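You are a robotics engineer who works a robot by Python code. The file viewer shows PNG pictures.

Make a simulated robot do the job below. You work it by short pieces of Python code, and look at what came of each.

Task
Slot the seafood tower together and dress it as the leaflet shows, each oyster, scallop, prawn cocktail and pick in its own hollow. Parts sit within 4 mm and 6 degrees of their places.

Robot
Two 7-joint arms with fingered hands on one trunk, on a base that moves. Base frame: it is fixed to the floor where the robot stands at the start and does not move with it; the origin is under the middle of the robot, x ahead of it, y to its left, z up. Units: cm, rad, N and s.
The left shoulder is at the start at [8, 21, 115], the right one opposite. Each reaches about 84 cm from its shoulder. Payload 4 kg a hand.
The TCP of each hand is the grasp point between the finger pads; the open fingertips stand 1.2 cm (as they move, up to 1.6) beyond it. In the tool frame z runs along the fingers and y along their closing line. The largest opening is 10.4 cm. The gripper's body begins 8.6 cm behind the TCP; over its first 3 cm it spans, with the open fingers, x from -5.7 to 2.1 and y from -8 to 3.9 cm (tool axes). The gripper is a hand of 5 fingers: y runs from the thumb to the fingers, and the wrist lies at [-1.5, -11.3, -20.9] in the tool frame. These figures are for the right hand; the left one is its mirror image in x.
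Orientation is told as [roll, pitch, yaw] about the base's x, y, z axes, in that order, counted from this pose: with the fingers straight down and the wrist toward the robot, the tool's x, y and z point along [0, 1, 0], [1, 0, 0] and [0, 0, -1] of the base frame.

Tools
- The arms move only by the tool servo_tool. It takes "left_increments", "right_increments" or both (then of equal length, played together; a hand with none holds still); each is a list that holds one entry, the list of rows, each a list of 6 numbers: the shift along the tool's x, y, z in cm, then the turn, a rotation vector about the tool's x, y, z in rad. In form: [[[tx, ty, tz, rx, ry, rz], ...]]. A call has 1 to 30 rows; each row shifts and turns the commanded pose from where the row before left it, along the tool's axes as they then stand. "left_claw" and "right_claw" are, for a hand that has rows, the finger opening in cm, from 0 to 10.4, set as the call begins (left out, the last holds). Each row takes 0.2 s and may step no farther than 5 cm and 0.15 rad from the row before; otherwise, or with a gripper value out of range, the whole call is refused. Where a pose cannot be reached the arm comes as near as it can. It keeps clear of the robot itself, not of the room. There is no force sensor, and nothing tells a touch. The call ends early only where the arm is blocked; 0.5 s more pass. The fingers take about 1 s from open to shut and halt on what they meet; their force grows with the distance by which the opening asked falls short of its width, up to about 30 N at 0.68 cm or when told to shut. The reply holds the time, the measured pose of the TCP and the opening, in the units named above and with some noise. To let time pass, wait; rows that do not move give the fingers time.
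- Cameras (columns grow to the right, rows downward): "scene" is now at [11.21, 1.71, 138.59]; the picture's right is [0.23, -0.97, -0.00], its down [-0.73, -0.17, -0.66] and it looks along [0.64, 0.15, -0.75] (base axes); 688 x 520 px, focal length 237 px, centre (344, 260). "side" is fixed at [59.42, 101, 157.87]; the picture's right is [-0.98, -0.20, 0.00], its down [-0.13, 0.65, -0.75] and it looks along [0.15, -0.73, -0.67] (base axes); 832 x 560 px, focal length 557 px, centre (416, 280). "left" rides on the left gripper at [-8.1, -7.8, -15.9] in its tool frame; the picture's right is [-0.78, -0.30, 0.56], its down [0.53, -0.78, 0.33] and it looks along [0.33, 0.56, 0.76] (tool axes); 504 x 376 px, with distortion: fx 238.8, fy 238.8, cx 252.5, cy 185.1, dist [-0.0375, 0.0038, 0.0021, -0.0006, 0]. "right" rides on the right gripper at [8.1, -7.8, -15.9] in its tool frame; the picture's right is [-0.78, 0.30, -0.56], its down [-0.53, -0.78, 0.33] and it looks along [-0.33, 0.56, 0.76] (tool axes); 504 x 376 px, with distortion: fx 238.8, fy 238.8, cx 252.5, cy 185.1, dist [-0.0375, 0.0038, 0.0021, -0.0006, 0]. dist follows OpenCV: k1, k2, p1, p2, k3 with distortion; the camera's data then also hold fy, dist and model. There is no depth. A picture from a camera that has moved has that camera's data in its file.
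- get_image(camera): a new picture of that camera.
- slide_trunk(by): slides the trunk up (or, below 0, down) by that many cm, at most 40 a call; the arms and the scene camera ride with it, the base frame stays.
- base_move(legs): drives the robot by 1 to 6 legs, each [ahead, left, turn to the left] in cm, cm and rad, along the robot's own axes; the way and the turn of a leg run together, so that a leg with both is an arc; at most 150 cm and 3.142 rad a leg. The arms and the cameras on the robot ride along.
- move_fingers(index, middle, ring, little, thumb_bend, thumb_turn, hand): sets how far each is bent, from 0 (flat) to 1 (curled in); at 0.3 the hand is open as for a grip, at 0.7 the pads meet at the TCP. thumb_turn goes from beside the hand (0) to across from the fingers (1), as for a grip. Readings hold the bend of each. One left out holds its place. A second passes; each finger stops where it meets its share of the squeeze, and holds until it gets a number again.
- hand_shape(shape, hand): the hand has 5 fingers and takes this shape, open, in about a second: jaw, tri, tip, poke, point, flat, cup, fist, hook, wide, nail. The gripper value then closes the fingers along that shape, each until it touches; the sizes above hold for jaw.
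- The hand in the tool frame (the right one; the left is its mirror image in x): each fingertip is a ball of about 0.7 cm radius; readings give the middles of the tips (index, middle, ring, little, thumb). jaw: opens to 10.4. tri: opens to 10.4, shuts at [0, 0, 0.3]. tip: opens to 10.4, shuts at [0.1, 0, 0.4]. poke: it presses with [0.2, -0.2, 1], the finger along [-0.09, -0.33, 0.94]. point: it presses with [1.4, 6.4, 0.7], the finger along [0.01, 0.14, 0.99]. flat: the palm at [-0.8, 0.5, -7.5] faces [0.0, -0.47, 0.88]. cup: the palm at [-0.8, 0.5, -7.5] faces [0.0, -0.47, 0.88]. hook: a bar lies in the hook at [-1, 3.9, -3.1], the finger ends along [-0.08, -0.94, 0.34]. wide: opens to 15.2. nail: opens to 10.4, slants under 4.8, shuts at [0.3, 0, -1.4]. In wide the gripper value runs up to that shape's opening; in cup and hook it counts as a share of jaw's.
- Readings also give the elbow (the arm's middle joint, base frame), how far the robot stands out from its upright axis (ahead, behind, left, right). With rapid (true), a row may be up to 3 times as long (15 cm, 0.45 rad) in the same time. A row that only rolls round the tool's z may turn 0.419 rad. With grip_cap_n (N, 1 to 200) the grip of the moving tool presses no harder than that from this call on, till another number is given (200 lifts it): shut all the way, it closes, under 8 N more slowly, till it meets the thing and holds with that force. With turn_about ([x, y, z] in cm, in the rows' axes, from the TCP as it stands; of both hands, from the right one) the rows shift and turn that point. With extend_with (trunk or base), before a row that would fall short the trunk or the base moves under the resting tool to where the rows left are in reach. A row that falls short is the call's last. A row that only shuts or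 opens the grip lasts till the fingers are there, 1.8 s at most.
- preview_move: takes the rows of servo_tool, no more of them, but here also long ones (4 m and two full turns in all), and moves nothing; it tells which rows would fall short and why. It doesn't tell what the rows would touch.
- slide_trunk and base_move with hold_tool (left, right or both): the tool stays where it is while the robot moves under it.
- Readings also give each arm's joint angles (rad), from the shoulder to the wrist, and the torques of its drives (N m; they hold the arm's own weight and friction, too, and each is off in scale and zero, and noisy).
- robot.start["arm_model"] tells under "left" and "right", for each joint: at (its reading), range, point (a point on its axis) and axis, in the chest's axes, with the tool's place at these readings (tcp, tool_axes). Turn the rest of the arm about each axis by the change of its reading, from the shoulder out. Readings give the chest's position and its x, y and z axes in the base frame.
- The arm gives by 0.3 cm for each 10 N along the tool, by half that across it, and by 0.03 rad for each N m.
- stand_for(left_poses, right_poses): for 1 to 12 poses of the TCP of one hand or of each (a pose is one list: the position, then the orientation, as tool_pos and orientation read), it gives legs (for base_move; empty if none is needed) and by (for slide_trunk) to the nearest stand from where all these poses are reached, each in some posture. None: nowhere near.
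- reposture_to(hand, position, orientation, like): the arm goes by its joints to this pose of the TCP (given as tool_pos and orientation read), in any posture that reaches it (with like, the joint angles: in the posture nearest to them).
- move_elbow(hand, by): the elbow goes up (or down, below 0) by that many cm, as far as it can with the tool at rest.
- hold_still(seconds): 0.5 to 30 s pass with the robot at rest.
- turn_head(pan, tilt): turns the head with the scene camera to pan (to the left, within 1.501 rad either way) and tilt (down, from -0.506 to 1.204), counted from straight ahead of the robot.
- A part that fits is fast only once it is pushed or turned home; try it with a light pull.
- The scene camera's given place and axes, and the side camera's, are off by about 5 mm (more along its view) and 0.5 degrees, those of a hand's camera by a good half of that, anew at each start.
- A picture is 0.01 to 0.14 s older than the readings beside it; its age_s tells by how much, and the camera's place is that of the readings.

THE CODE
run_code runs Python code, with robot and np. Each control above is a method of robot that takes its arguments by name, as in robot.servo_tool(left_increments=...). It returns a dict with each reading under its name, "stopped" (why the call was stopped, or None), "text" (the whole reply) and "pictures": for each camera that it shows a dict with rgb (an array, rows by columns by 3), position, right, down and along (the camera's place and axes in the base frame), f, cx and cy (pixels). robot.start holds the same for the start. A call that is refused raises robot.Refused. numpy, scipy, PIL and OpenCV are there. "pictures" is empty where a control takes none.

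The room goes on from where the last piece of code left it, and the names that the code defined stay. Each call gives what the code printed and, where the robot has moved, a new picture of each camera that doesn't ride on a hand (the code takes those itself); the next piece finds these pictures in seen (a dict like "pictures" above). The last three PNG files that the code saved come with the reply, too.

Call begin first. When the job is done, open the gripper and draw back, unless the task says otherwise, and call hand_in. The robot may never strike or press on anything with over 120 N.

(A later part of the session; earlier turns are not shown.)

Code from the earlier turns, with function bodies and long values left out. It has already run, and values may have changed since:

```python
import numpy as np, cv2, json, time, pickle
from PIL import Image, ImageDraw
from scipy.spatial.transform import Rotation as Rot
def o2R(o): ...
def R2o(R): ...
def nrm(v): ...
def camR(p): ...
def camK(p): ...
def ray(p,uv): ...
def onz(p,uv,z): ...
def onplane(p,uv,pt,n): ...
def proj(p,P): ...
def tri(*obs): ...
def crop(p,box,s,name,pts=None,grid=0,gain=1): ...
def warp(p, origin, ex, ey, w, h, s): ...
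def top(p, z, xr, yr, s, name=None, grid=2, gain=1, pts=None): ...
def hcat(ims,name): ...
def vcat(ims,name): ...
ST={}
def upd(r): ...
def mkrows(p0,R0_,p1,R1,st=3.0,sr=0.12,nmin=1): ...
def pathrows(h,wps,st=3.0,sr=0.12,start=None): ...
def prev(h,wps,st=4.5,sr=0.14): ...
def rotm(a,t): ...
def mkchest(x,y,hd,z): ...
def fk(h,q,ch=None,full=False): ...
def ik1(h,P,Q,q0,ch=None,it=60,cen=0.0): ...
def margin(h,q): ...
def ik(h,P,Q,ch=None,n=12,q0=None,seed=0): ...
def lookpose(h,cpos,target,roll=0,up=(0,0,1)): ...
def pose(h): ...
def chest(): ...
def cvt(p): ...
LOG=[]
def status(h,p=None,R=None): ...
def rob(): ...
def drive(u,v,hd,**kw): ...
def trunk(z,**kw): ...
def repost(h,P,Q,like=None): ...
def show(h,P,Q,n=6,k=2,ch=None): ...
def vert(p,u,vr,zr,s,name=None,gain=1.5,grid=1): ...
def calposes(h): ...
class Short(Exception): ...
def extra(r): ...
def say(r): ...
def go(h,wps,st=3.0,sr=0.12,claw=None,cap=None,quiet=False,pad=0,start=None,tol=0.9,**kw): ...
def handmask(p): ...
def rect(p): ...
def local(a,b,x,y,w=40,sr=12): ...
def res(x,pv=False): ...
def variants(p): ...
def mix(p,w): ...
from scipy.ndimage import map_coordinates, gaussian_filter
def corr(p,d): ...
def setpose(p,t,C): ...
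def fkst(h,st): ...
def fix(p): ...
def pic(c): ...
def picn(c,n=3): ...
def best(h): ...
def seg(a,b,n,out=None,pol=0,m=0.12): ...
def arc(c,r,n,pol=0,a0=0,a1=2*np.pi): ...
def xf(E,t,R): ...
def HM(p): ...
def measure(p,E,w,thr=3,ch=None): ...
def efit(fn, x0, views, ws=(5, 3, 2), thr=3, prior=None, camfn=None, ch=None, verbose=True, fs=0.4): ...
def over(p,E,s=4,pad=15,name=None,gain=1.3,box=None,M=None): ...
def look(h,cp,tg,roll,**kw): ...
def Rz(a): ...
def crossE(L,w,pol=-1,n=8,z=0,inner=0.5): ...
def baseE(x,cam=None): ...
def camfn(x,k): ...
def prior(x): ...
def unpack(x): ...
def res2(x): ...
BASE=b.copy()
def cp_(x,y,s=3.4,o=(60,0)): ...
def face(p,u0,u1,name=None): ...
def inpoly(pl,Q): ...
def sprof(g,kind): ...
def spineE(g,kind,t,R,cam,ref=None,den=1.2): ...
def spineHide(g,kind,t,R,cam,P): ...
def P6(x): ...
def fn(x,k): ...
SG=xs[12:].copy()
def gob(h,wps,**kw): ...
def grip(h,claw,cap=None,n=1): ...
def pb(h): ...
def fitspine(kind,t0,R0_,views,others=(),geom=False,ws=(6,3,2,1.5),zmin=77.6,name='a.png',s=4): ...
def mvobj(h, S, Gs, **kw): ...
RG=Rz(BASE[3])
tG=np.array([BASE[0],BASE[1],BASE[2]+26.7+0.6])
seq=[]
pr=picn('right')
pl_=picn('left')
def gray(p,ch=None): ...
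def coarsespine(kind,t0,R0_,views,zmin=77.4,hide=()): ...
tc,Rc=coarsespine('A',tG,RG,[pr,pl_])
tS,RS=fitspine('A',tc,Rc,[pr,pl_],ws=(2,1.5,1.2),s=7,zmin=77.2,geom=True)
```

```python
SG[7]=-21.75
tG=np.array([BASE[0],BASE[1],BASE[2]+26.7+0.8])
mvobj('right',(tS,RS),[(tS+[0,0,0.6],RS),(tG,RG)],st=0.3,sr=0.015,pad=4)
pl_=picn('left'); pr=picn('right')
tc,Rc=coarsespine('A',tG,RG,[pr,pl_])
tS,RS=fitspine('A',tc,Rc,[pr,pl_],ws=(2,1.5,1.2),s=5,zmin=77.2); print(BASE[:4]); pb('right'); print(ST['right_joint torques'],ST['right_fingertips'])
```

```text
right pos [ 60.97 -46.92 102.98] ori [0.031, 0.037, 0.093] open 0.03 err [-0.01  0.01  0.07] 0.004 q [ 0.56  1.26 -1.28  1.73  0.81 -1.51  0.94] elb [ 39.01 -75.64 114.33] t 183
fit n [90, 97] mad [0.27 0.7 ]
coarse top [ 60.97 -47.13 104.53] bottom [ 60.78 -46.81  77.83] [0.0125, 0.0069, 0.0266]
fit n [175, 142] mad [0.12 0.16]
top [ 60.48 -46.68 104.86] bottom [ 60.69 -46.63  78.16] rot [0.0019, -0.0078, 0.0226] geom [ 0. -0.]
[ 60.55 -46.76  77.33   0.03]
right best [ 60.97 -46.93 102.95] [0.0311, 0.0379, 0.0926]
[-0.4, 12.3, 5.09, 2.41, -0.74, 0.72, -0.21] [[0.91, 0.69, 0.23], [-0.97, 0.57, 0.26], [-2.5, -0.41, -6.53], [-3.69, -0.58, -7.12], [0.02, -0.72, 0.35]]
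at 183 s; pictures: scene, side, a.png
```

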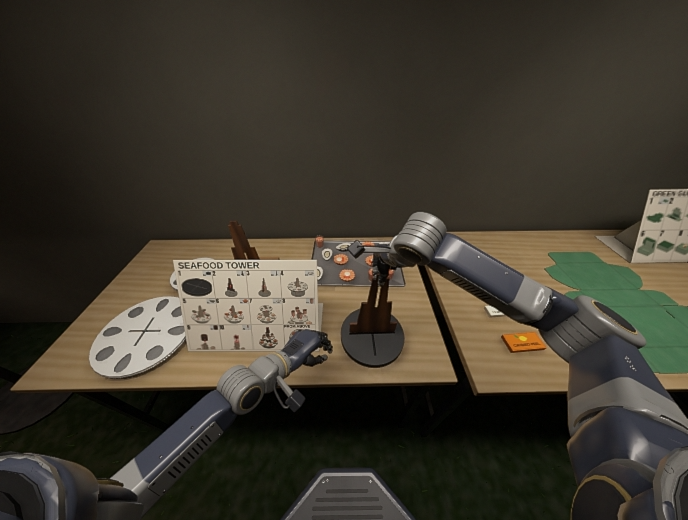

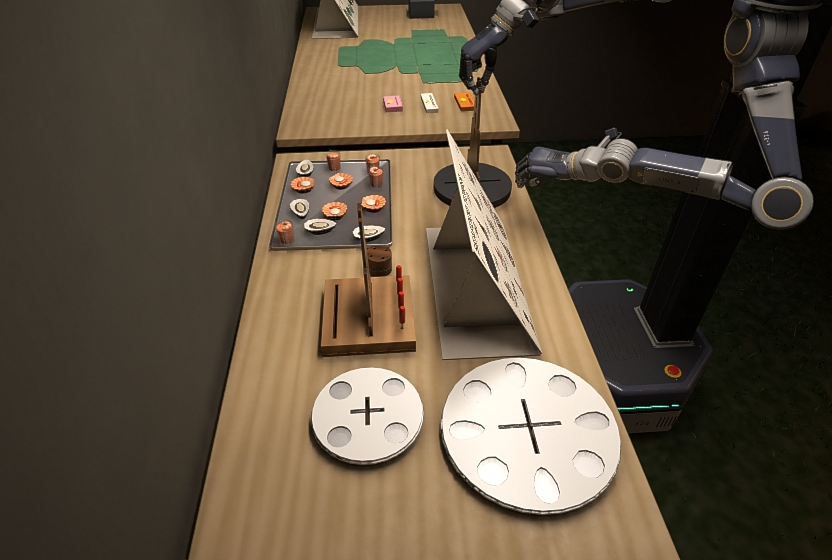

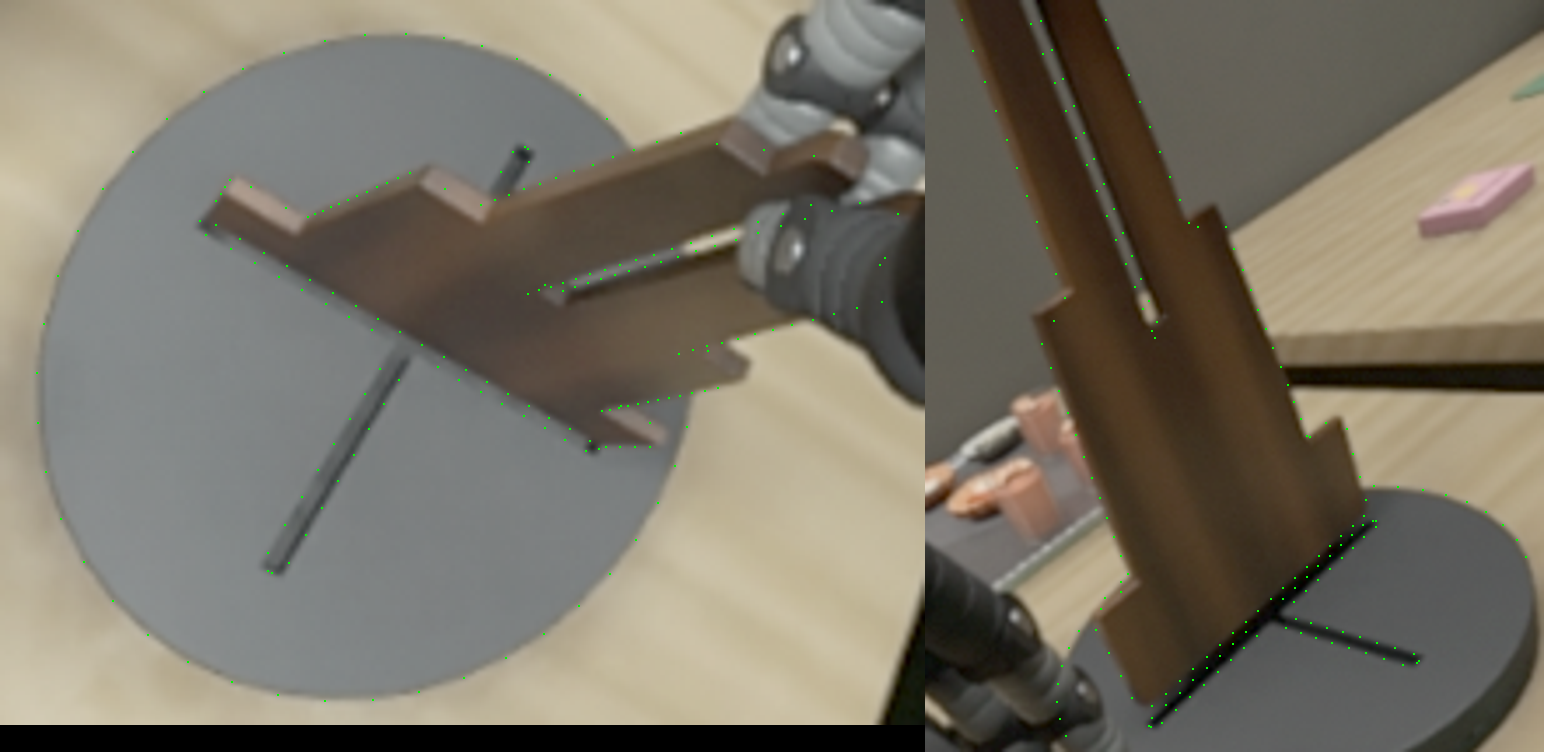

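```python
Pl0=pose('left')
P,Q=lookpose('left',np.array([30,-36,100.]),np.array([60,-37,88.]),0.5); show('left',P,Q,n=1)
P2,Q2=lookpose('left',np.array([40,-24,106.]),np.array([64,-40,88.]),0.3); show('left',P2,Q2,n=1)
go('left',[(P,Q)],pad=2); pl2=picn('left')
go('left',[(P2,Q2)],pad=2); pl3=picn('left'); pr=picn('right')
hcat([over(p,spineE(SG,'A',tS,RS,p['position']),4,gain=1.8) for p in (pl2,pl3)],'a.png')
```

```text
[ 46.62 -35.06  89.9 ] [-0.26 -0.59 -0.17] 
[ 52.45 -31.31  92.93] [-0.47 -0.42 -0.53] m0.52 q[ 1.35  0.81 -1.84  1.82  1.45 -0.53 -0.29] e[ 18.3    4.63 103.59]*
left pos [ 46.73 -34.92  89.89] ori [-0.263, -0.594, -0.162] open 0.41 err [ 0.1   0.14 -0.01] 0.006 q [ 1.17  0.83 -2.52  2.05 -0.89 -0.99  1.86] elb [ 23.32   4.48 104.99] t 186
left pos [ 52.5  -31.25  93.02] ori [-0.474, -0.422, -0.528] open 0.41 err [0.04 0.05 0.09] 0.002 q [ 1.14  1.26 -2.11  1.83 -0.56  0.06  2.1 ] elb [ 25.93   9.54 115.86] t 187
at 187 s; pictures: scene, side, a.png
```

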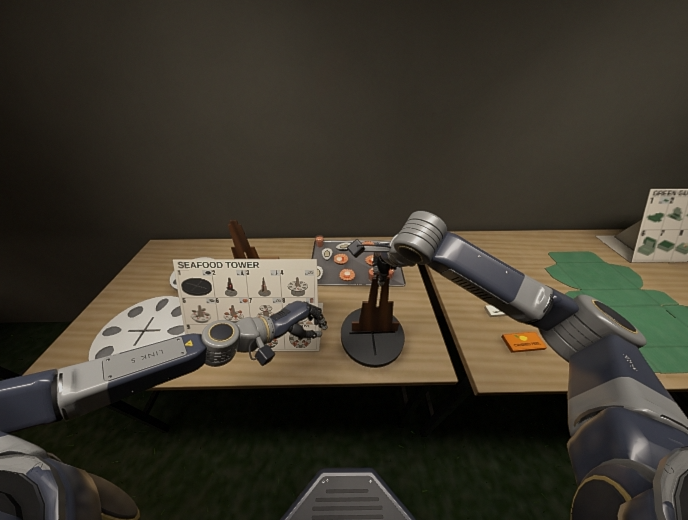

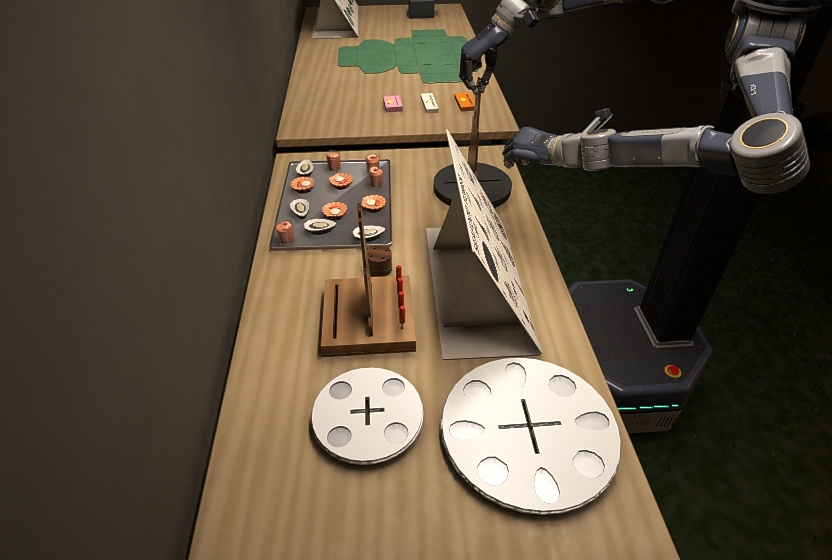

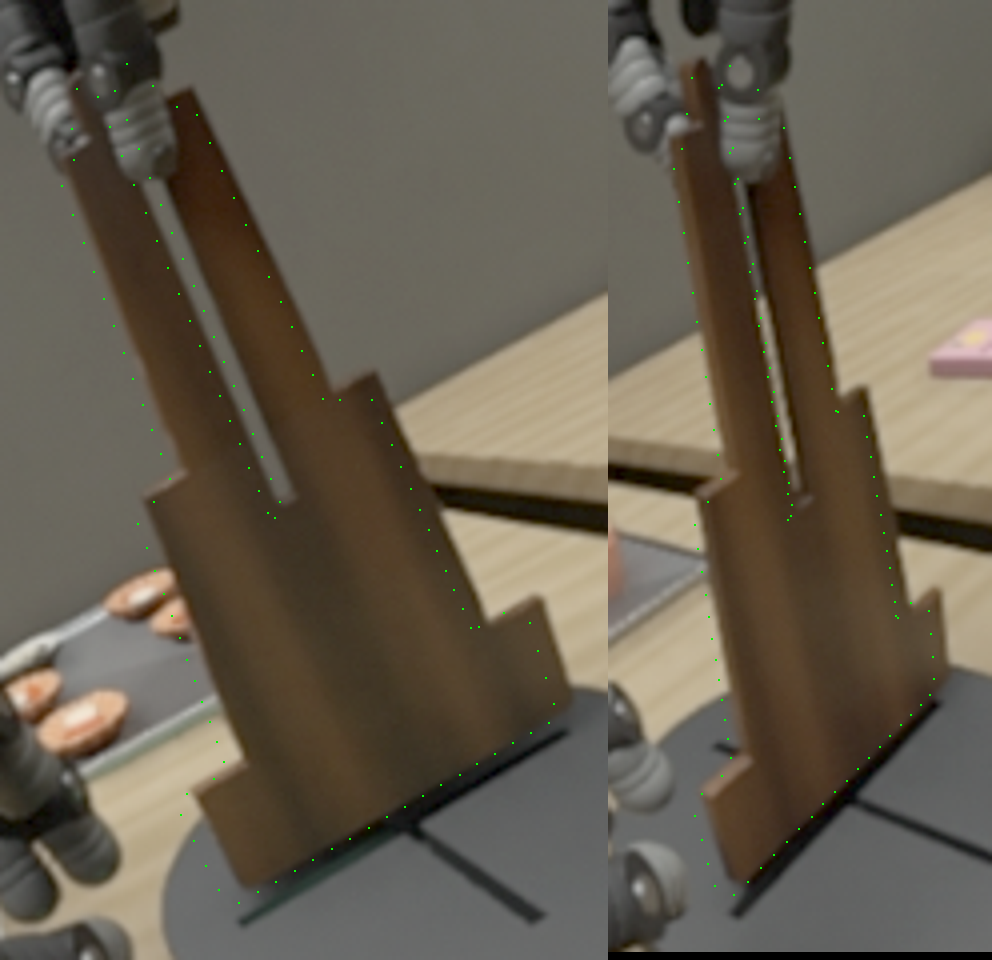

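```python
open('/workdir/s.py','a').write('''
def efit(fn,x0,views,ws=(5,3,2),thr=3,prior=None,camfn=None,ch=None,verbose=True,fs=0.4):
    x=np.array(x0,float); cf=(lambda x,k:views[k]) if camfn is None else camfn
    for w in ws:
        M=[measure(cf(x,k),fn(x,k),w,thr,ch) for k in range(len(views))]
        def rl(x): return [((proj(cf(x,k),fn(x,k)[:,:3])-M[k][0])*M[k][1]).sum(1)[M[k][2]] for k in range(len(views))]
        def rs(x): return np.concatenate(rl(x)+([prior(x)] if prior else []))
        r=rs(x); nd=sum(m[2].sum() for m in M)
        J=np.stack([(rs(x+1e-4*e)-r)/1e-4 for e in np.eye(len(x))],1); dx=np.zeros(len(x))
        for it in range(25):
            sc=max(fs,w*0.7**it); e=r+J@dx; W=np.ones(len(r)); W[:nd]=1/(1+(e[:nd]/sc)**2)
            H=J.T@(J*W[:,None]); dx=-np.linalg.solve(H+1e-9*np.eye(len(x)),J.T@(W*r))
        x=x+dx
    o=rl(x)
    if verbose: print('fit n',[len(a) for a in o],'mad',np.array([np.median(np.abs(a)) if len(a) else 0 for a in o]))
    efit.M=M; efit.r=o; efit.sd=0.3*np.sqrt(np.abs(np.diag(np.linalg.pinv(H))))
    return x
def fitspine(kind,t0,R0_,views,others=(),geom=False,ws=(2.5,1.5,1.2),zmin=77.3,name='a.png',s=4,show=(0,1)):
    x0=np.r_[t0,Rot.from_matrix(R0_).as_rotvec()]; n=len(views); ref=(t0,R0_); keep=[]; ng=13 if geom else 0
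    def allE(x,k):
        c=views[k]['position']; g=SG+x[-13:] if geom else SG
        return np.vstack([spineE(g,kind,*P6(x[:6]),c,ref),baseE(BASE,c)]+[spineE(SG,kk,tt,RR,c) for kk,tt,RR in others])
    x0=np.r_[x0,np.zeros(6*n+ng)]
    for k,p in enumerate(views):
        c=p['position']; E=allE(x0,k); n0=len(spineE(SG,kind,t0,R0_,c)); nb=len(baseE(BASE,c)); ok=np.ones(len(E),bool)
        ok[:n0]=E[:n0,2]>zmin; ok[n0+nb:]=E[n0+nb:,2]>77.6
        ok[n0:]&=~spineHide(SG,kind,t0,R0_,c,E[n0:,:3])
        for kk,tt,RR in others: ok[:n0+nb]&=~spineHide(SG,kk,tt,RR,c,E[:n0+nb,:3])
        keep.append(ok)
    cf=lambda x,k:corr(views[k],x[6+6*k:12+6*k])
    sig=np.array([([.05]*3+[.001]*3) if p['cam'] in('left','right') else ([.3]*3+[.005]*3) for p in views]).ravel()
    pri=lambda x:np.r_[x[6:6+6*n]/sig*0.5,x[6+6*n:]*1.0]
    x=efit(lambda x,k:allE(x,k)[keep[k]],x0,views,ws=ws,thr=2,prior=pri,camfn=cf)
    g=SG+x[-13:] if geom else SG
    t,R=P6(x[:6]); bot=t+R[:,2]*g[10]
    print('top',t,'bottom',bot,'rot',np.round(Rot.from_matrix(R).as_euler('xyz'),4).tolist(),'cam',np.abs(x[6:6+6*n]/sig).reshape(n,6).max(1))
    if geom: print(g)
    if name:
        ims=[over(cf(x,k),allE(x,k)[keep[k]],s if views[k]['cam']!='left' else s*0.7,gain=1.7,pad=6) for k in show if k<n]; im=hcat(ims,None)
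        if im.width>1800: im=im.resize((1800,im.height*1800//im.width),Image.LANCZOS)
        im.save(name)
    fitspine.x=x; fitspine.g=g
    return t,R
''')
exec(open('/workdir/s.py').read())
VV=[pr,pl2,pl3,pl_]
tc,Rc=coarsespine('A',tG,RG,VV)
tS,RS=fitspine('A',tc,Rc,VV,geom=True,ws=(3,2,1.5,1.2),s=5,show=(0,1,2))
```

```text
fit n [91, 114, 114, 85] mad [0.4  0.72 0.82 1.14]
coarse top [ 60.81 -46.92 104.56] bottom [ 60.81 -47.58  77.87] [-0.0247, -0.0002, -0.0105]
fit n [174, 172, 166, 128] mad [0.13 0.17 0.21 0.44]
top [ 60.91 -46.94 104.94] bottom [ 60.67 -47.31  78.33] rot [-0.014, 0.0087, -0.0197] cam [1.29 1.75 1.76 0.73]
[  0.52   7.42   5.22   4.4    2.82   2.22   1.28 -21.72 -11.43  -2.04 -26.61 -13.97   0.8 ]
at 187 s; pictures: a.png
```

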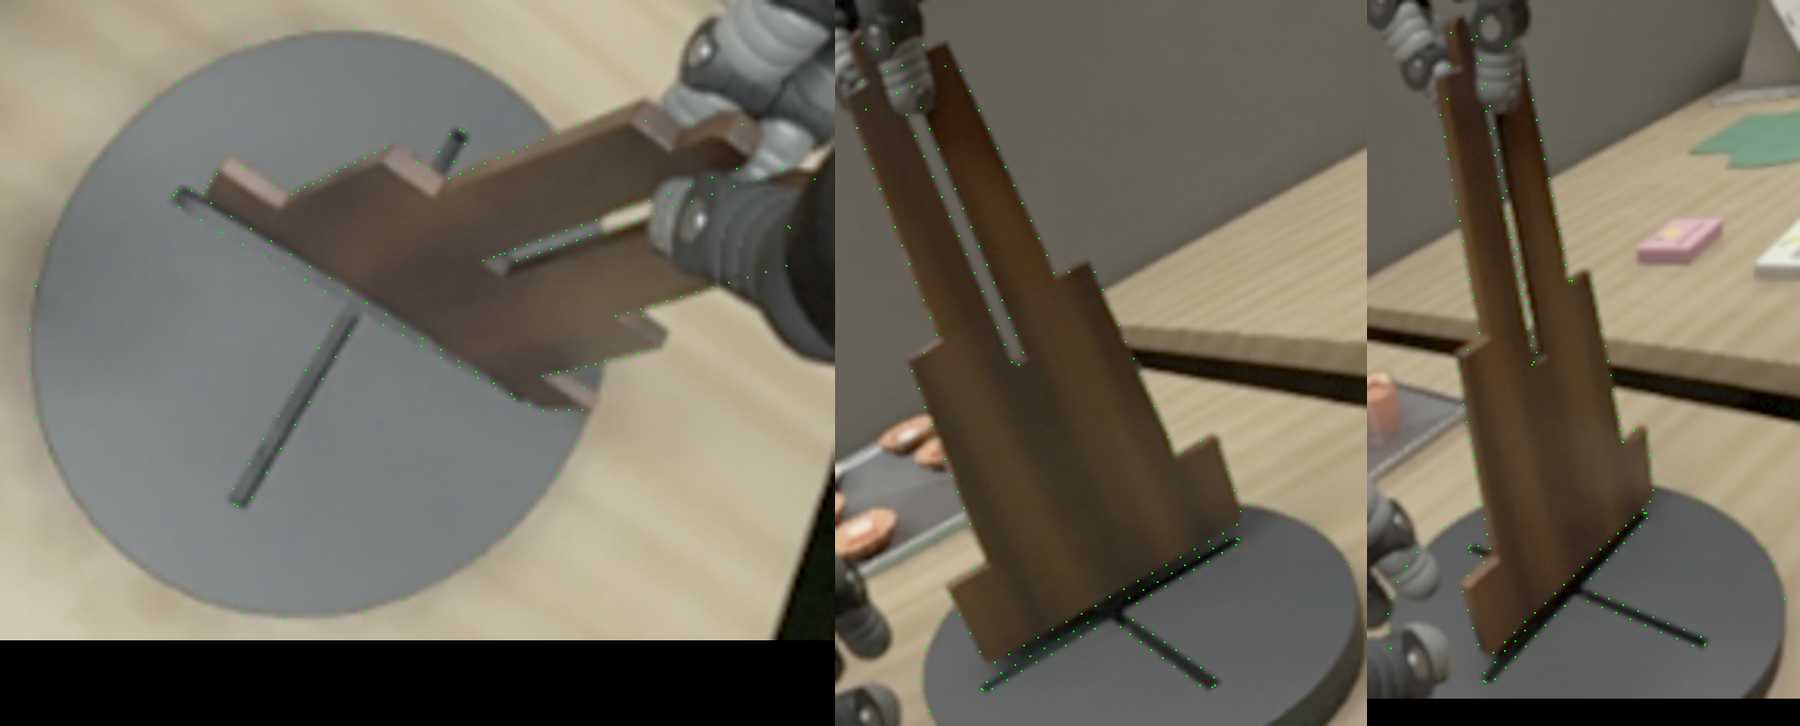

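```python
SG=fitspine.g.copy(); SG[0]=0.5; SG[9]=-1.6;SG[1]=7.45
tr_,Rr_=pr['tool']; relt=Rr_.T@(tS-tr_); relR=Rr_.T@RS; print('rel',relt,Rot.from_matrix(relR).as_rotvec())
ims=[]
for p in LOG:
    if p['cam']=='right' and p['st']['time_s']>156.5:
        t,R=p['tool']; t0=t+R@relt; R0_=R@relR; ref=(t0,R0_)
        def fn(x,k):
            E=spineE(SG,'A',t0+x[:3],Rot.from_rotvec(x[3:]).as_matrix()@R0_,p['position'],ref); E[:,9]=-1; return E
        x=efit(fn,np.zeros(6),[p],ws=(9,6,4,3),thr=3,ch='rg',fs=1.0,prior=lambda x:x[:3]*8,verbose=False)
        print(p['id'],p['st']['time_s'],x[:3],np.round(x[3:],3).tolist(),np.round(R2o(R),3).tolist(),p['st']['right_fingertips'][0],p['st']['right_fingertips'][1],p['st']['right_fingertips'][4])
        ims.append(crop(p,(110,200,290,290),2.2,None,gain=1.7))
vcat([hcat(ims[i:i+4],None) for i in range(0,len(ims),4)],'a.png')
```

```text
rel [ 0.04 -0.11 -1.99] [2.06 2.3  0.01]
35 157.0 [-0.08 -0.02 -0.08] [0.026, 0.017, 0.109] [-0.005, 0.003, 0.008] [0.94, 0.68, 0.31] [-0.8, 0.87, 0.41] [-0.09, -1.02, 0.34]
36 160.5 [ 0.03 -0.04 -0.07] [0.063, 0.067, 0.137] [-0.005, 0.001, 0.01] [0.94, 0.68, 0.31] [-0.72, 0.68, 0.45] [0.08, -0.55, 0.26]
37 169.5 [-0.03 -0.16  0.  ] [0.026, 0.014, 0.03] [-0.004, 0.005, 0.025] [0.76, 0.7, 0.29] [-1.0, 0.57, 0.22] [-0.09, -0.67, 0.27]
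39 176.1 [-0.1  -0.14  0.  ] [0.035, 0.004, 0.072] [-0.004, 0.005, 0.025] [0.89, 0.72, 0.37] [-0.92, 0.57, 0.27] [-0.09, -0.67, 0.27]
42 178.3 [-0.05 -0.15 -0.03] [0.026, 0.002, 0.049] [0.004, 0.008, 0.042] [0.98, 0.66, 0.29] [-0.99, 0.54, 0.25] [-0.09, -0.67, 0.27]
43 178.8 [-0.03 -0.15 -0.03] [0.023, 0.006, 0.05] [0.004, 0.008, 0.042] [0.98, 0.66, 0.29] [-0.99, 0.54, 0.25] [-0.09, -0.67, 0.27]
45 179.3 [-0.05 -0.15 -0.02] [0.024, 0.003, 0.049] [0.004, 0.008, 0.042] [0.98, 0.66, 0.29] [-0.99, 0.54, 0.25] [-0.09, -0.67, 0.27]
47 179.8 [-0.05 -0.15 -0.03] [0.024, 0.004, 0.049] [0.004, 0.008, 0.042] [0.98, 0.66, 0.29] [-0.99, 0.54, 0.25] [-0.09, -0.67, 0.27]
49 180.3 [-0.05 -0.15 -0.02] [0.024, 0.003, 0.048] [0.004, 0.008, 0.042] [0.98, 0.66, 0.29] [-0.99, 0.54, 0.25] [-0.09, -0.67, 0.27]
51 180.3 [-0.04 -0.15 -0.02] [0.024, 0.004, 0.048] [0.004, 0.008, 0.042] [0.98, 0.66, 0.29] [-0.99, 0.54, 0.25] [-0.09, -0.67, 0.27]
54 182.8 [-0.06 -0.14 -0.  ] [0.026, -0.002, 0.048] [0.031, 0.038, 0.093] [0.91, 0.69, 0.23] [-0.97, 0.57, 0.26] [0.02, -0.72, 0.35]
57 187.4 [-0.04 -0.09  0.  ] [-0.007, -0.005, 0.002] [0.031, 0.038, 0.092] [0.69, 0.73, 0.37] [-0.89, 0.46, 0.38] [0.02, -0.72, 0.35]
at 187 s; pictures: a.png
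```

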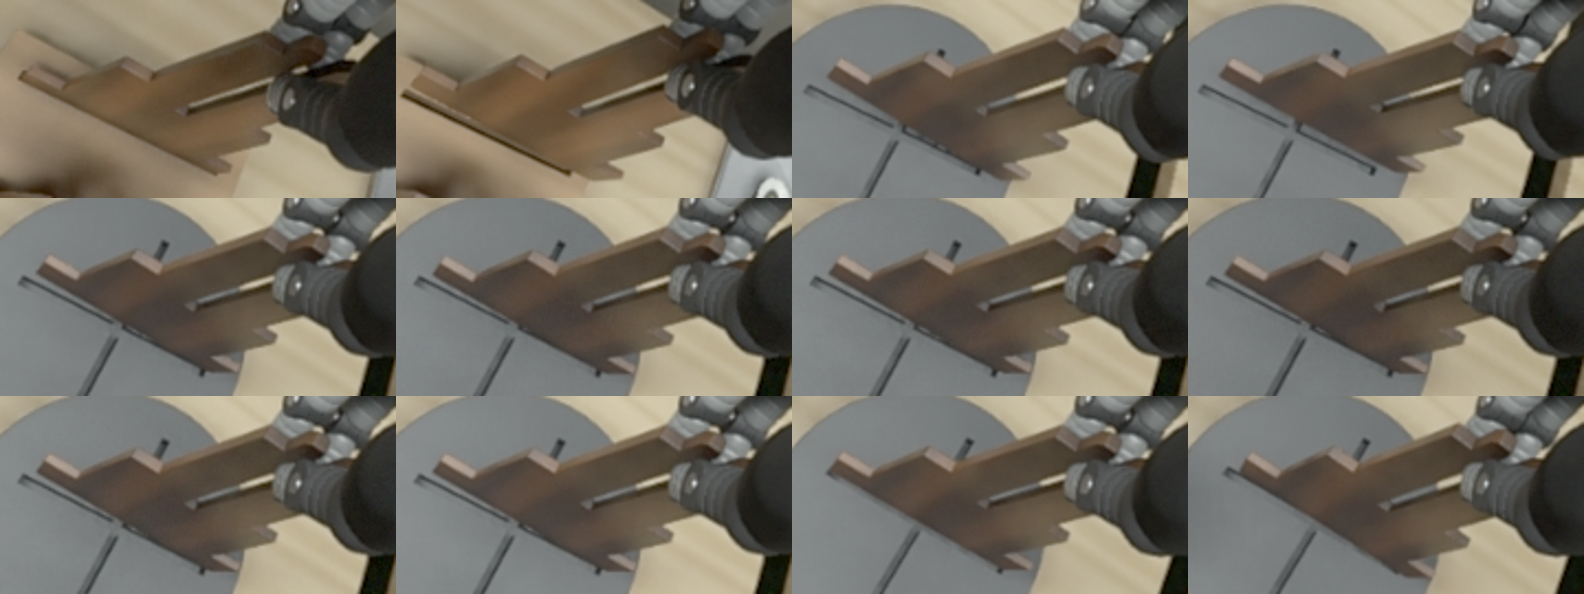

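```python
def measA(t0,R0_,name='a.png'):
    VV=[picn('right',2),picn('left',2)]
    tc,Rc=coarsespine('A',t0,R0_,VV); return fitspine('A',tc,Rc,VV,s=5,name=name)
Ls=-SG[10]
def errs(t,R):
    b=t-R[:,2]*Ls; e=[RG.T@(b+s*7.45*R[:,1]-BASE[:3]) for s in(1,-1)]
    return np.array([e[0][0],e[1][0],(e[0][1]+e[1][1])/2,e[0][2],e[1][2]])
tG=np.array([BASE[0],BASE[1],BASE[2]+Ls+0.5])
for it in range(4):
    mvobj('right',(tS,RS),[(tG,RG)],st=0.4,sr=0.02,pad=2,quiet=True)
    tS,RS=measA(tG,RG); e=errs(tS,RS); print('err',e)
    if np.abs(e[:2]).max()<0.085 and abs(e[2])<0.12:
        t,R=best('right'); go('right',[(t+[0,0,-1.4],R)],start=(t,R),st=0.35,pad=1)
        tS,RS=measA(tS-[0,0,1.4],RS); print('after',errs(tS,RS)); break
print(ST['right_joint torques'])
```

```text
fit n [90, 111] mad [0.39 0.59]
coarse top [ 60.63 -47.05 103.97] bottom [ 60.66 -47.15  77.36] [-0.0035, -0.0012, 0.0298]
fit n [168, 159] mad [0.21 0.2 ]
top [ 60.28 -46.66 103.79] bottom [ 60.6  -46.94  77.18] rot [-0.0107, -0.0117, 0.0215] cam [1.55 1.01]
err [ 0.07  0.01 -0.18 -0.23 -0.07]
fit n [94, 111] mad [0.39 0.61]
coarse top [ 60.47 -46.56 104.25] bottom [ 60.66 -46.95  77.65] [-0.0149, -0.0068, 0.0275]
fit n [165, 153] mad [0.17 0.21]
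top [ 60.4  -46.45 104.03] bottom [ 60.43 -46.66  77.42] rot [-0.008, -0.0008, 0.0193] cam [1.23 1.07]
err [-0.08 -0.17  0.1   0.02  0.14]
fit n [76, 110] mad [0.61 0.71]
coarse top [ 60.92 -47.18 104.77] bottom [ 61.05 -47.13  78.15] [0.0016, -0.0049, 0.0336]
fit n [170, 168] mad [0.11 0.21]
top [ 61.05 -47.18 105.67] bottom [ 60.7  -46.79  79.06] rot [0.0152, 0.0125, 0.0418] cam [2.13 1.63]
err [ 0.02  0.27 -0.04  1.84  1.61]
fit n [90, 115] mad [0.38 0.63]
coarse top [ 60.57 -47.   103.84] bottom [ 60.83 -46.48  77.23] [0.0188, -0.0112, 0.0712]
fit n [156, 143] mad [0.13 0.17]
top [ 59.91 -46.29 103.78] bottom [ 60.82 -46.33  77.18] rot [-0.004, -0.034, 0.0737] cam [1.89 0.99]
err [-0.09  0.63  0.43 -0.18 -0.12]
[-0.79, 12.83, 4.97, 2.2, -0.67, 0.77, -0.21]
at 192 s; pictures: scene, side, a.png
```

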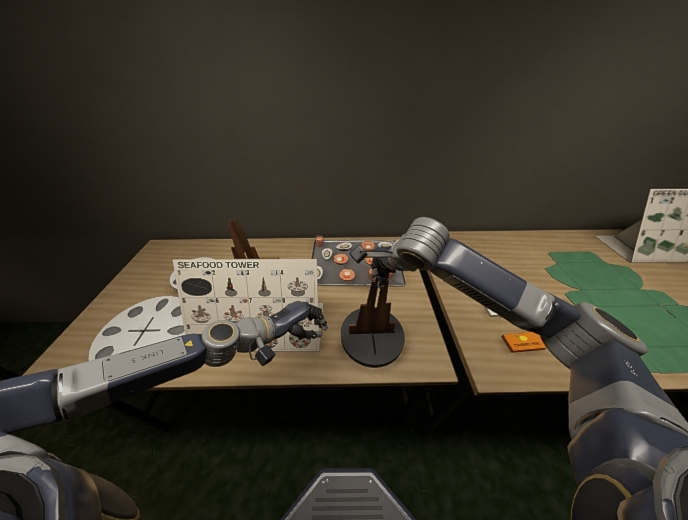

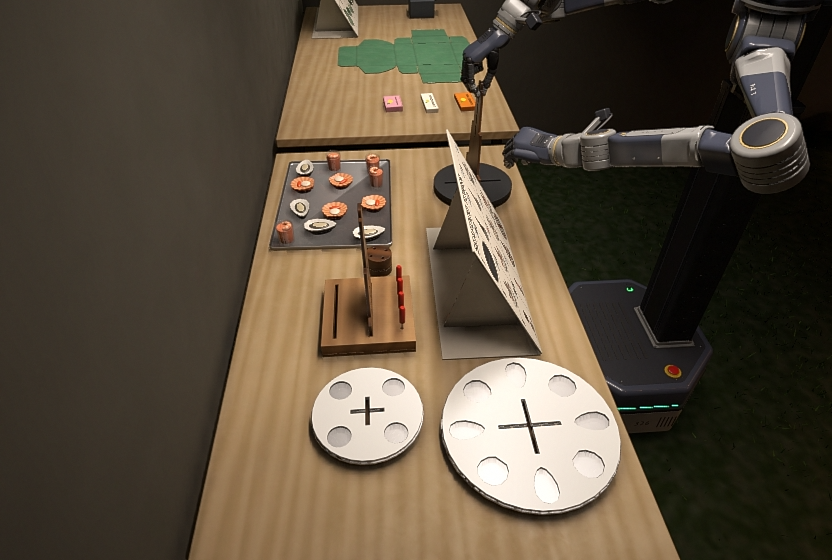

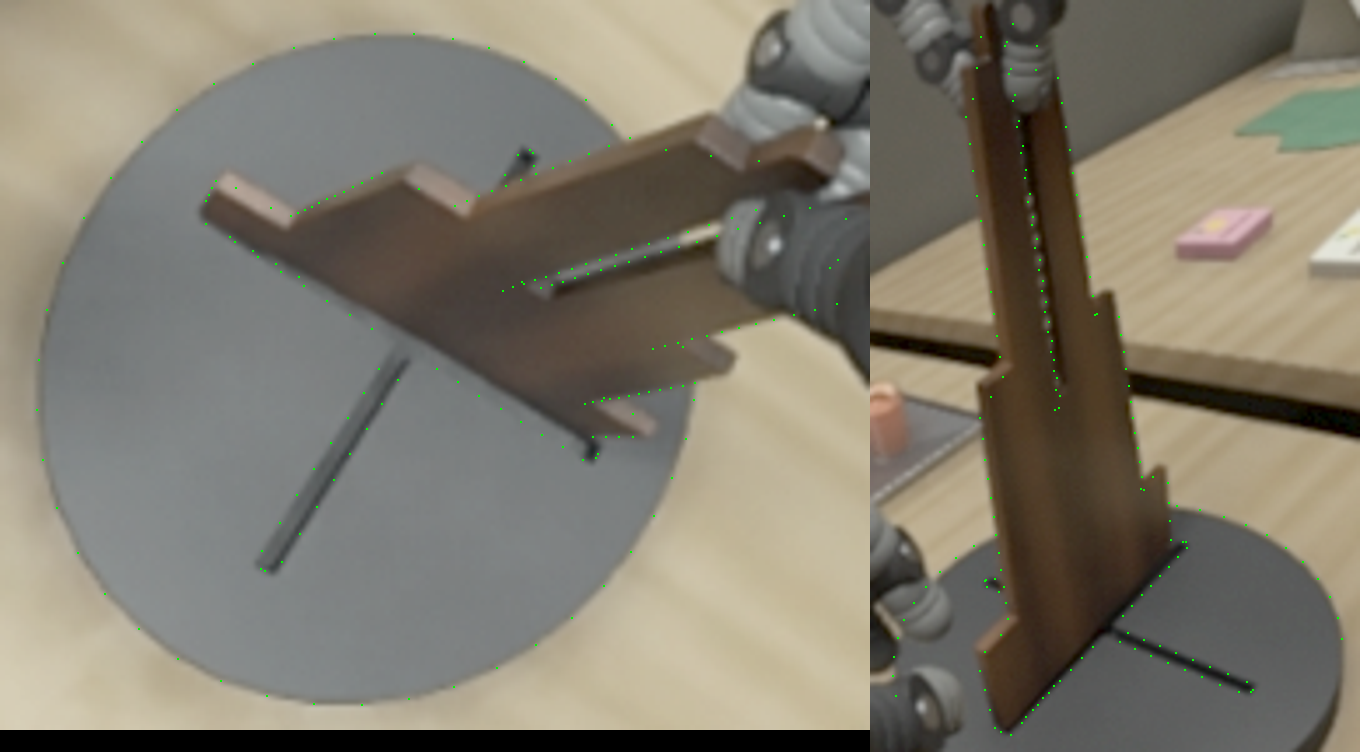

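```python
open('/workdir/s.py','a').write('''
def fitheld(kind,rel,R0_,views,others=(),zmin=77.35,name='a.png',s=5,st=(0.12,0.12,0.08),coarse=True,hand='right'):
    # rel: the spine's top in the tool frame
    tt,TR=[p for p in views if p['cam']==hand][0]['tool']; t0=tt+TR@rel; n=len(views)
    S=lambda x:(t0+x[:3],Rot.from_rotvec(x[3:6]).as_matrix()@R0_)
    x=np.zeros(6+6*n); st=np.array(st)
    sig=np.array([([.045]*3+[.001]*3) if p['cam'] in('left','right') else ([.3]*3+[.005]*3) for p in views]).ravel()
    pri=lambda x:np.r_[x[6:]/sig*0.6,x[:3]/st*1.5]
    cf=lambda x,k:corr(views[k],x[6+6*k:12+6*k])
    for stage in (['c','f'] if coarse else ['f']):
        ref=S(x); keep=[]
        def allE(x,k):
            c=views[k]['position']; E=spineE(SG,kind,*S(x),c,ref,1.6)
            if stage=='c': E[:,9]=-1
            return np.vstack([E,baseE(BASE,c)]+[spineE(SG,kk,a,b,c) for kk,a,b in others])
        for k,p in enumerate(views):
            c=p['position']; E=allE(x,k); n0=len(spineE(SG,kind,*ref,c,None,1.6)); nb=len(baseE(BASE,c)); ok=np.ones(len(E),bool)
            ok[:n0]=(E[:n0,2]>zmin)&(E[:n0,2]<ref[0][2]-3.5); ok[n0+nb:]=E[n0+nb:,2]>77.6
            ok[n0:]&=~spineHide(SG,kind,*ref,c,E[n0:,:3])
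            for kk,a,b in others: ok[:n0+nb]&=~spineHide(SG,kk,a,b,c,E[:n0+nb,:3])
            if stage=='c': ok[n0:]=False
            keep.append(ok)
        if stage=='c': x=efit(lambda x,k:allE(x,k)[keep[k]],x,views,ws=(8,5,3),thr=3,prior=lambda x:pri(x)*3,camfn=cf,ch='rg',fs=1.0,verbose=False)
        else: x=efit(lambda x,k:allE(x,k)[keep[k]],x,views,ws=(2.5,1.5,1.2),thr=2,prior=pri,camfn=cf)
    t,R=S(x); print('top',t,'bottom',t+R[:,2]*SG[10],'rot',np.round(Rot.from_matrix(R).as_euler('xyz'),4).tolist(),'dt',x[:3],'cam',np.abs(x[6:]/sig).reshape(n,6).max(1))
    if name:
        im=hcat([over(cf(x,k),allE(x,k)[keep[k]],s if views[k]['cam']!='left' else s*0.8,gain=1.7,pad=6) for k in range(min(n,2))],None)
        if im.width>1800: im=im.resize((1800,im.height*1800//im.width),Image.LANCZOS)
        im.save(name)
    return t,R
''')
exec(open('/workdir/s.py').read())
pb('right')
P,Q=lookpose('left',np.array([33,-33,97.]),np.array([60,-38,84.]),0.5)
go('left',[(P,Q)],pad=2)
VV=[picn('right',2),picn('left',2)]
tS,RS=fitheld('A',relt,RG,VV); print(errs(tS,RS))
```

```text
right best [ 60.53 -46.66 102.25] [0.0476, 0.0284, 0.132]
left pos [ 49.   -34.43  85.71] ori [-0.274, -0.536, -0.315] open 0.41 err [ 0.07  0.   -0.19] 0.005 q [ 1.19  0.89 -2.42  1.89 -0.87 -0.62  1.94] elb [ 23.1    5.77 105.9 ] t 193
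fit n [189, 178] mad [0.12 0.16]
top [ 60.5  -46.73 104.24] bottom [ 60.43 -46.78  77.63] rot [-0.0018, 0.0027, 0.0684] dt [-0.02 -0.05  0.  ] cam [1.13 1.53]
[-0.45  0.2  -0.02  0.29  0.32]
at 193 s; pictures: scene, side, a.png
```

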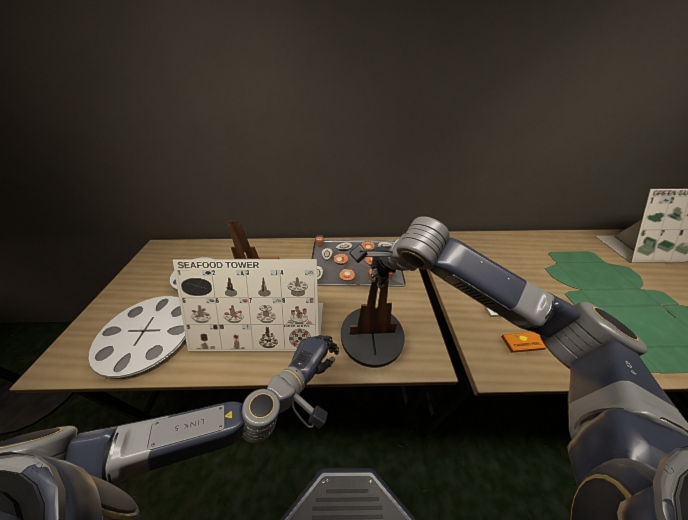

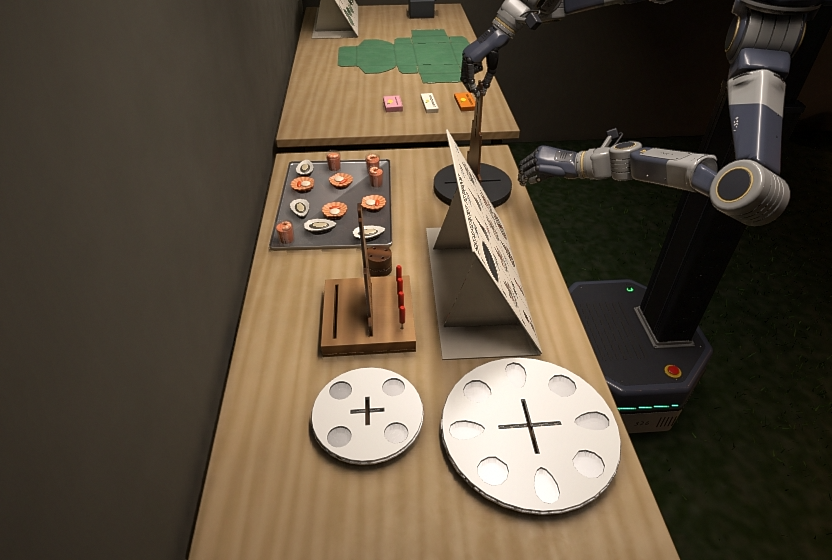

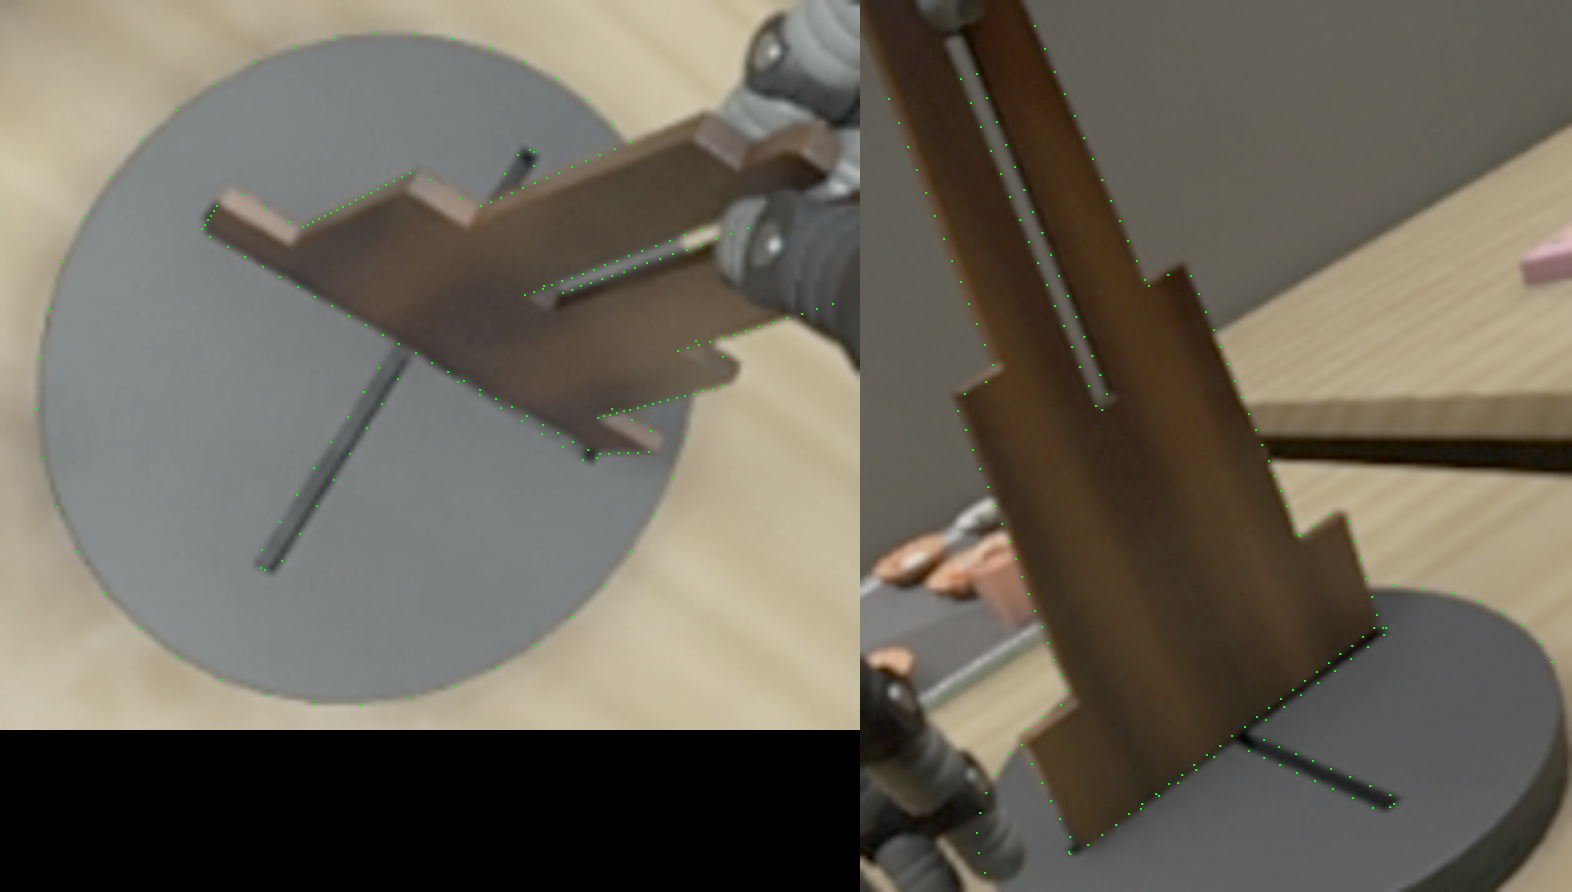

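```python
def measA(R0_):
    VV=[picn('right',2),picn('left',2)]; t,R=fitheld('A',relt,R0_,VV); print('err',errs(t,R)); return t,R
def tGh(h): return np.array([BASE[0],BASE[1],BASE[2]+Ls+h])
for it in range(4):
    mvobj('right',(tS,RS),[(tGh(0.3),RG)],st=0.4,sr=0.025,pad=1,quiet=True)
    tS,RS=measA(RG); e=errs(tS,RS)
    if np.abs(e[:2]).max()<0.13 and abs(e[2])<0.16:
        b=tS-RS[:,2]*Ls; d=np.r_[BASE[:2]-b[:2],BASE[2]-0.3-b[2]]
        mvobj('right',(tS,RS),[(tS+d*[1,1,0.3],RS),(tS+d,RS)],st=0.25,pad=1)
        tS,RS=measA(RS); break
print(ST['right_joint torques'])
```

```text
fit n [185, 166] mad [0.11 0.12]
top [ 60.52 -46.81 104.31] bottom [ 60.4  -46.84  77.7 ] rot [-0.001, 0.0047, 0.0275] dt [-0.01  0.01 -0.  ] cam [1.31 1.43]
err [-0.17 -0.14 -0.08  0.36  0.38]
fit n [205, 172] mad [0.13 0.14]
top [ 60.58 -46.75 104.09] bottom [ 60.89 -46.57  77.48] rot [0.0064, -0.0118, 0.027] dt [-0.05 -0.05 -0.01] cam [0.78 1.45]
err [0.33 0.35 0.18 0.2  0.1 ]
fit n [187, 175] mad [0.11 0.14]
top [ 60.48 -46.7  104.45] bottom [ 60.26 -46.83  77.84] rot [-0.0048, 0.0083, 0.0212] dt [-0.03 -0.05 -0.03] cam [1.94 1.47]
err [-0.26 -0.32 -0.06  0.47  0.54]
fit n [188, 167] mad [0.12 0.13]
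top [ 60.61 -46.79 104.12] bottom [ 60.69 -46.79  77.51] rot [0.0001, -0.0031, 0.0267] dt [-0.01 -0.02  0.01] cam [1.3  1.36]
err [ 0.12  0.15 -0.03  0.18  0.18]
[-0.29, 11.68, 5.31, 2.9, -0.81, 0.78, -0.32]
at 195 s; pictures: scene, side, a.png
```

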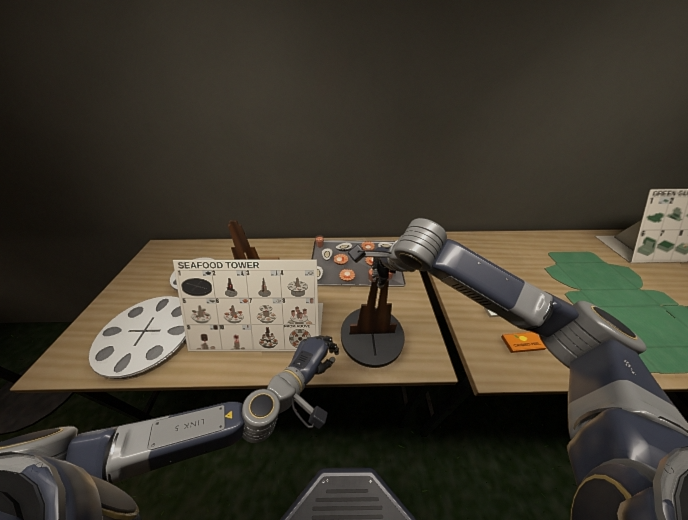

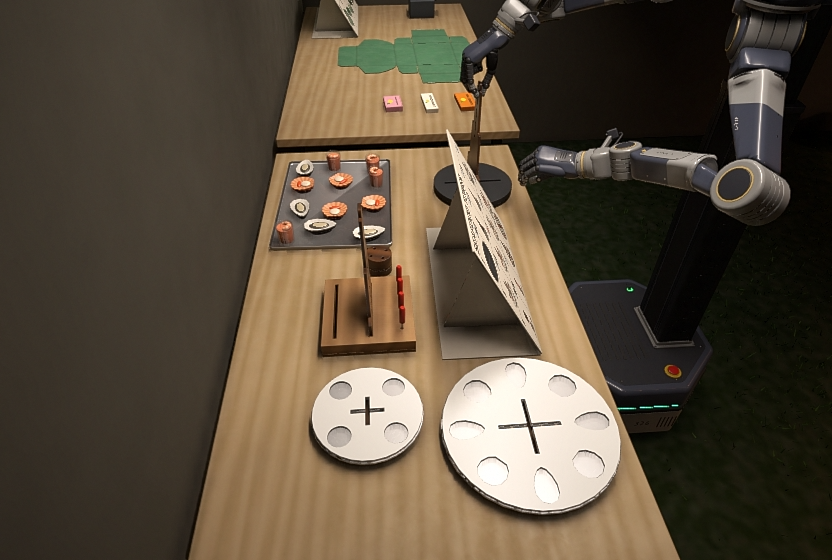

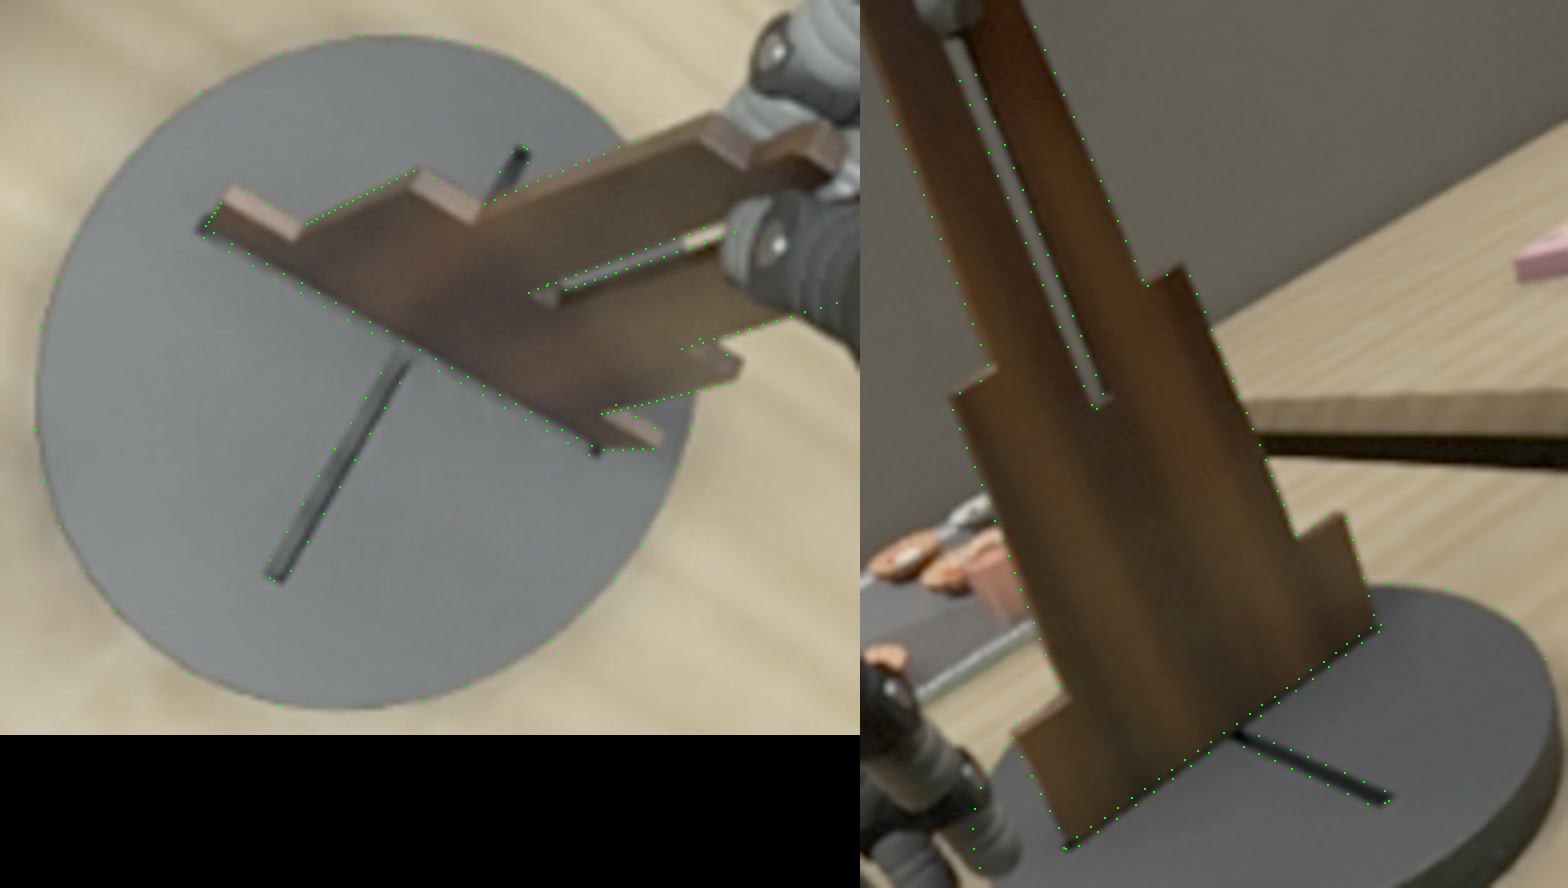

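```python
def shift(h,ds,st=0.3,pad=1,**kw):
    t,R=pose(h); w=[]; p=t.copy()
    for d in ds: p=p+np.array(d,float); w.append((p.copy(),R))
    return go(h,w,start=(t,R),st=st,pad=pad,quiet=True,**kw)
pb('right')
shift('right',[[-0.12,0,0],[0,0,-0.45]],st=0.15)
pb('right'); tS,RS=measA(RS); print(ST['right_joint torques'])
```

```text
right best [ 60.67 -46.71 102.11] [0.0487, 0.0264, 0.0896]
right best [ 60.55 -46.64 102.08] [0.049, 0.0208, 0.0919]
fit n [197, 173] mad [0.12 0.15]
top [ 60.44 -46.73 104.09] bottom [ 60.78 -46.66  77.48] rot [0.0024, -0.0128, 0.0209] dt [-0.05 -0.03  0.01] cam [0.94 1.26]
err [0.26 0.2  0.1  0.17 0.13]
[-0.05, 9.94, 2.62, 1.02, -0.38, -0.1, -0.4]
at 196 s; pictures: scene, side, a.png
```

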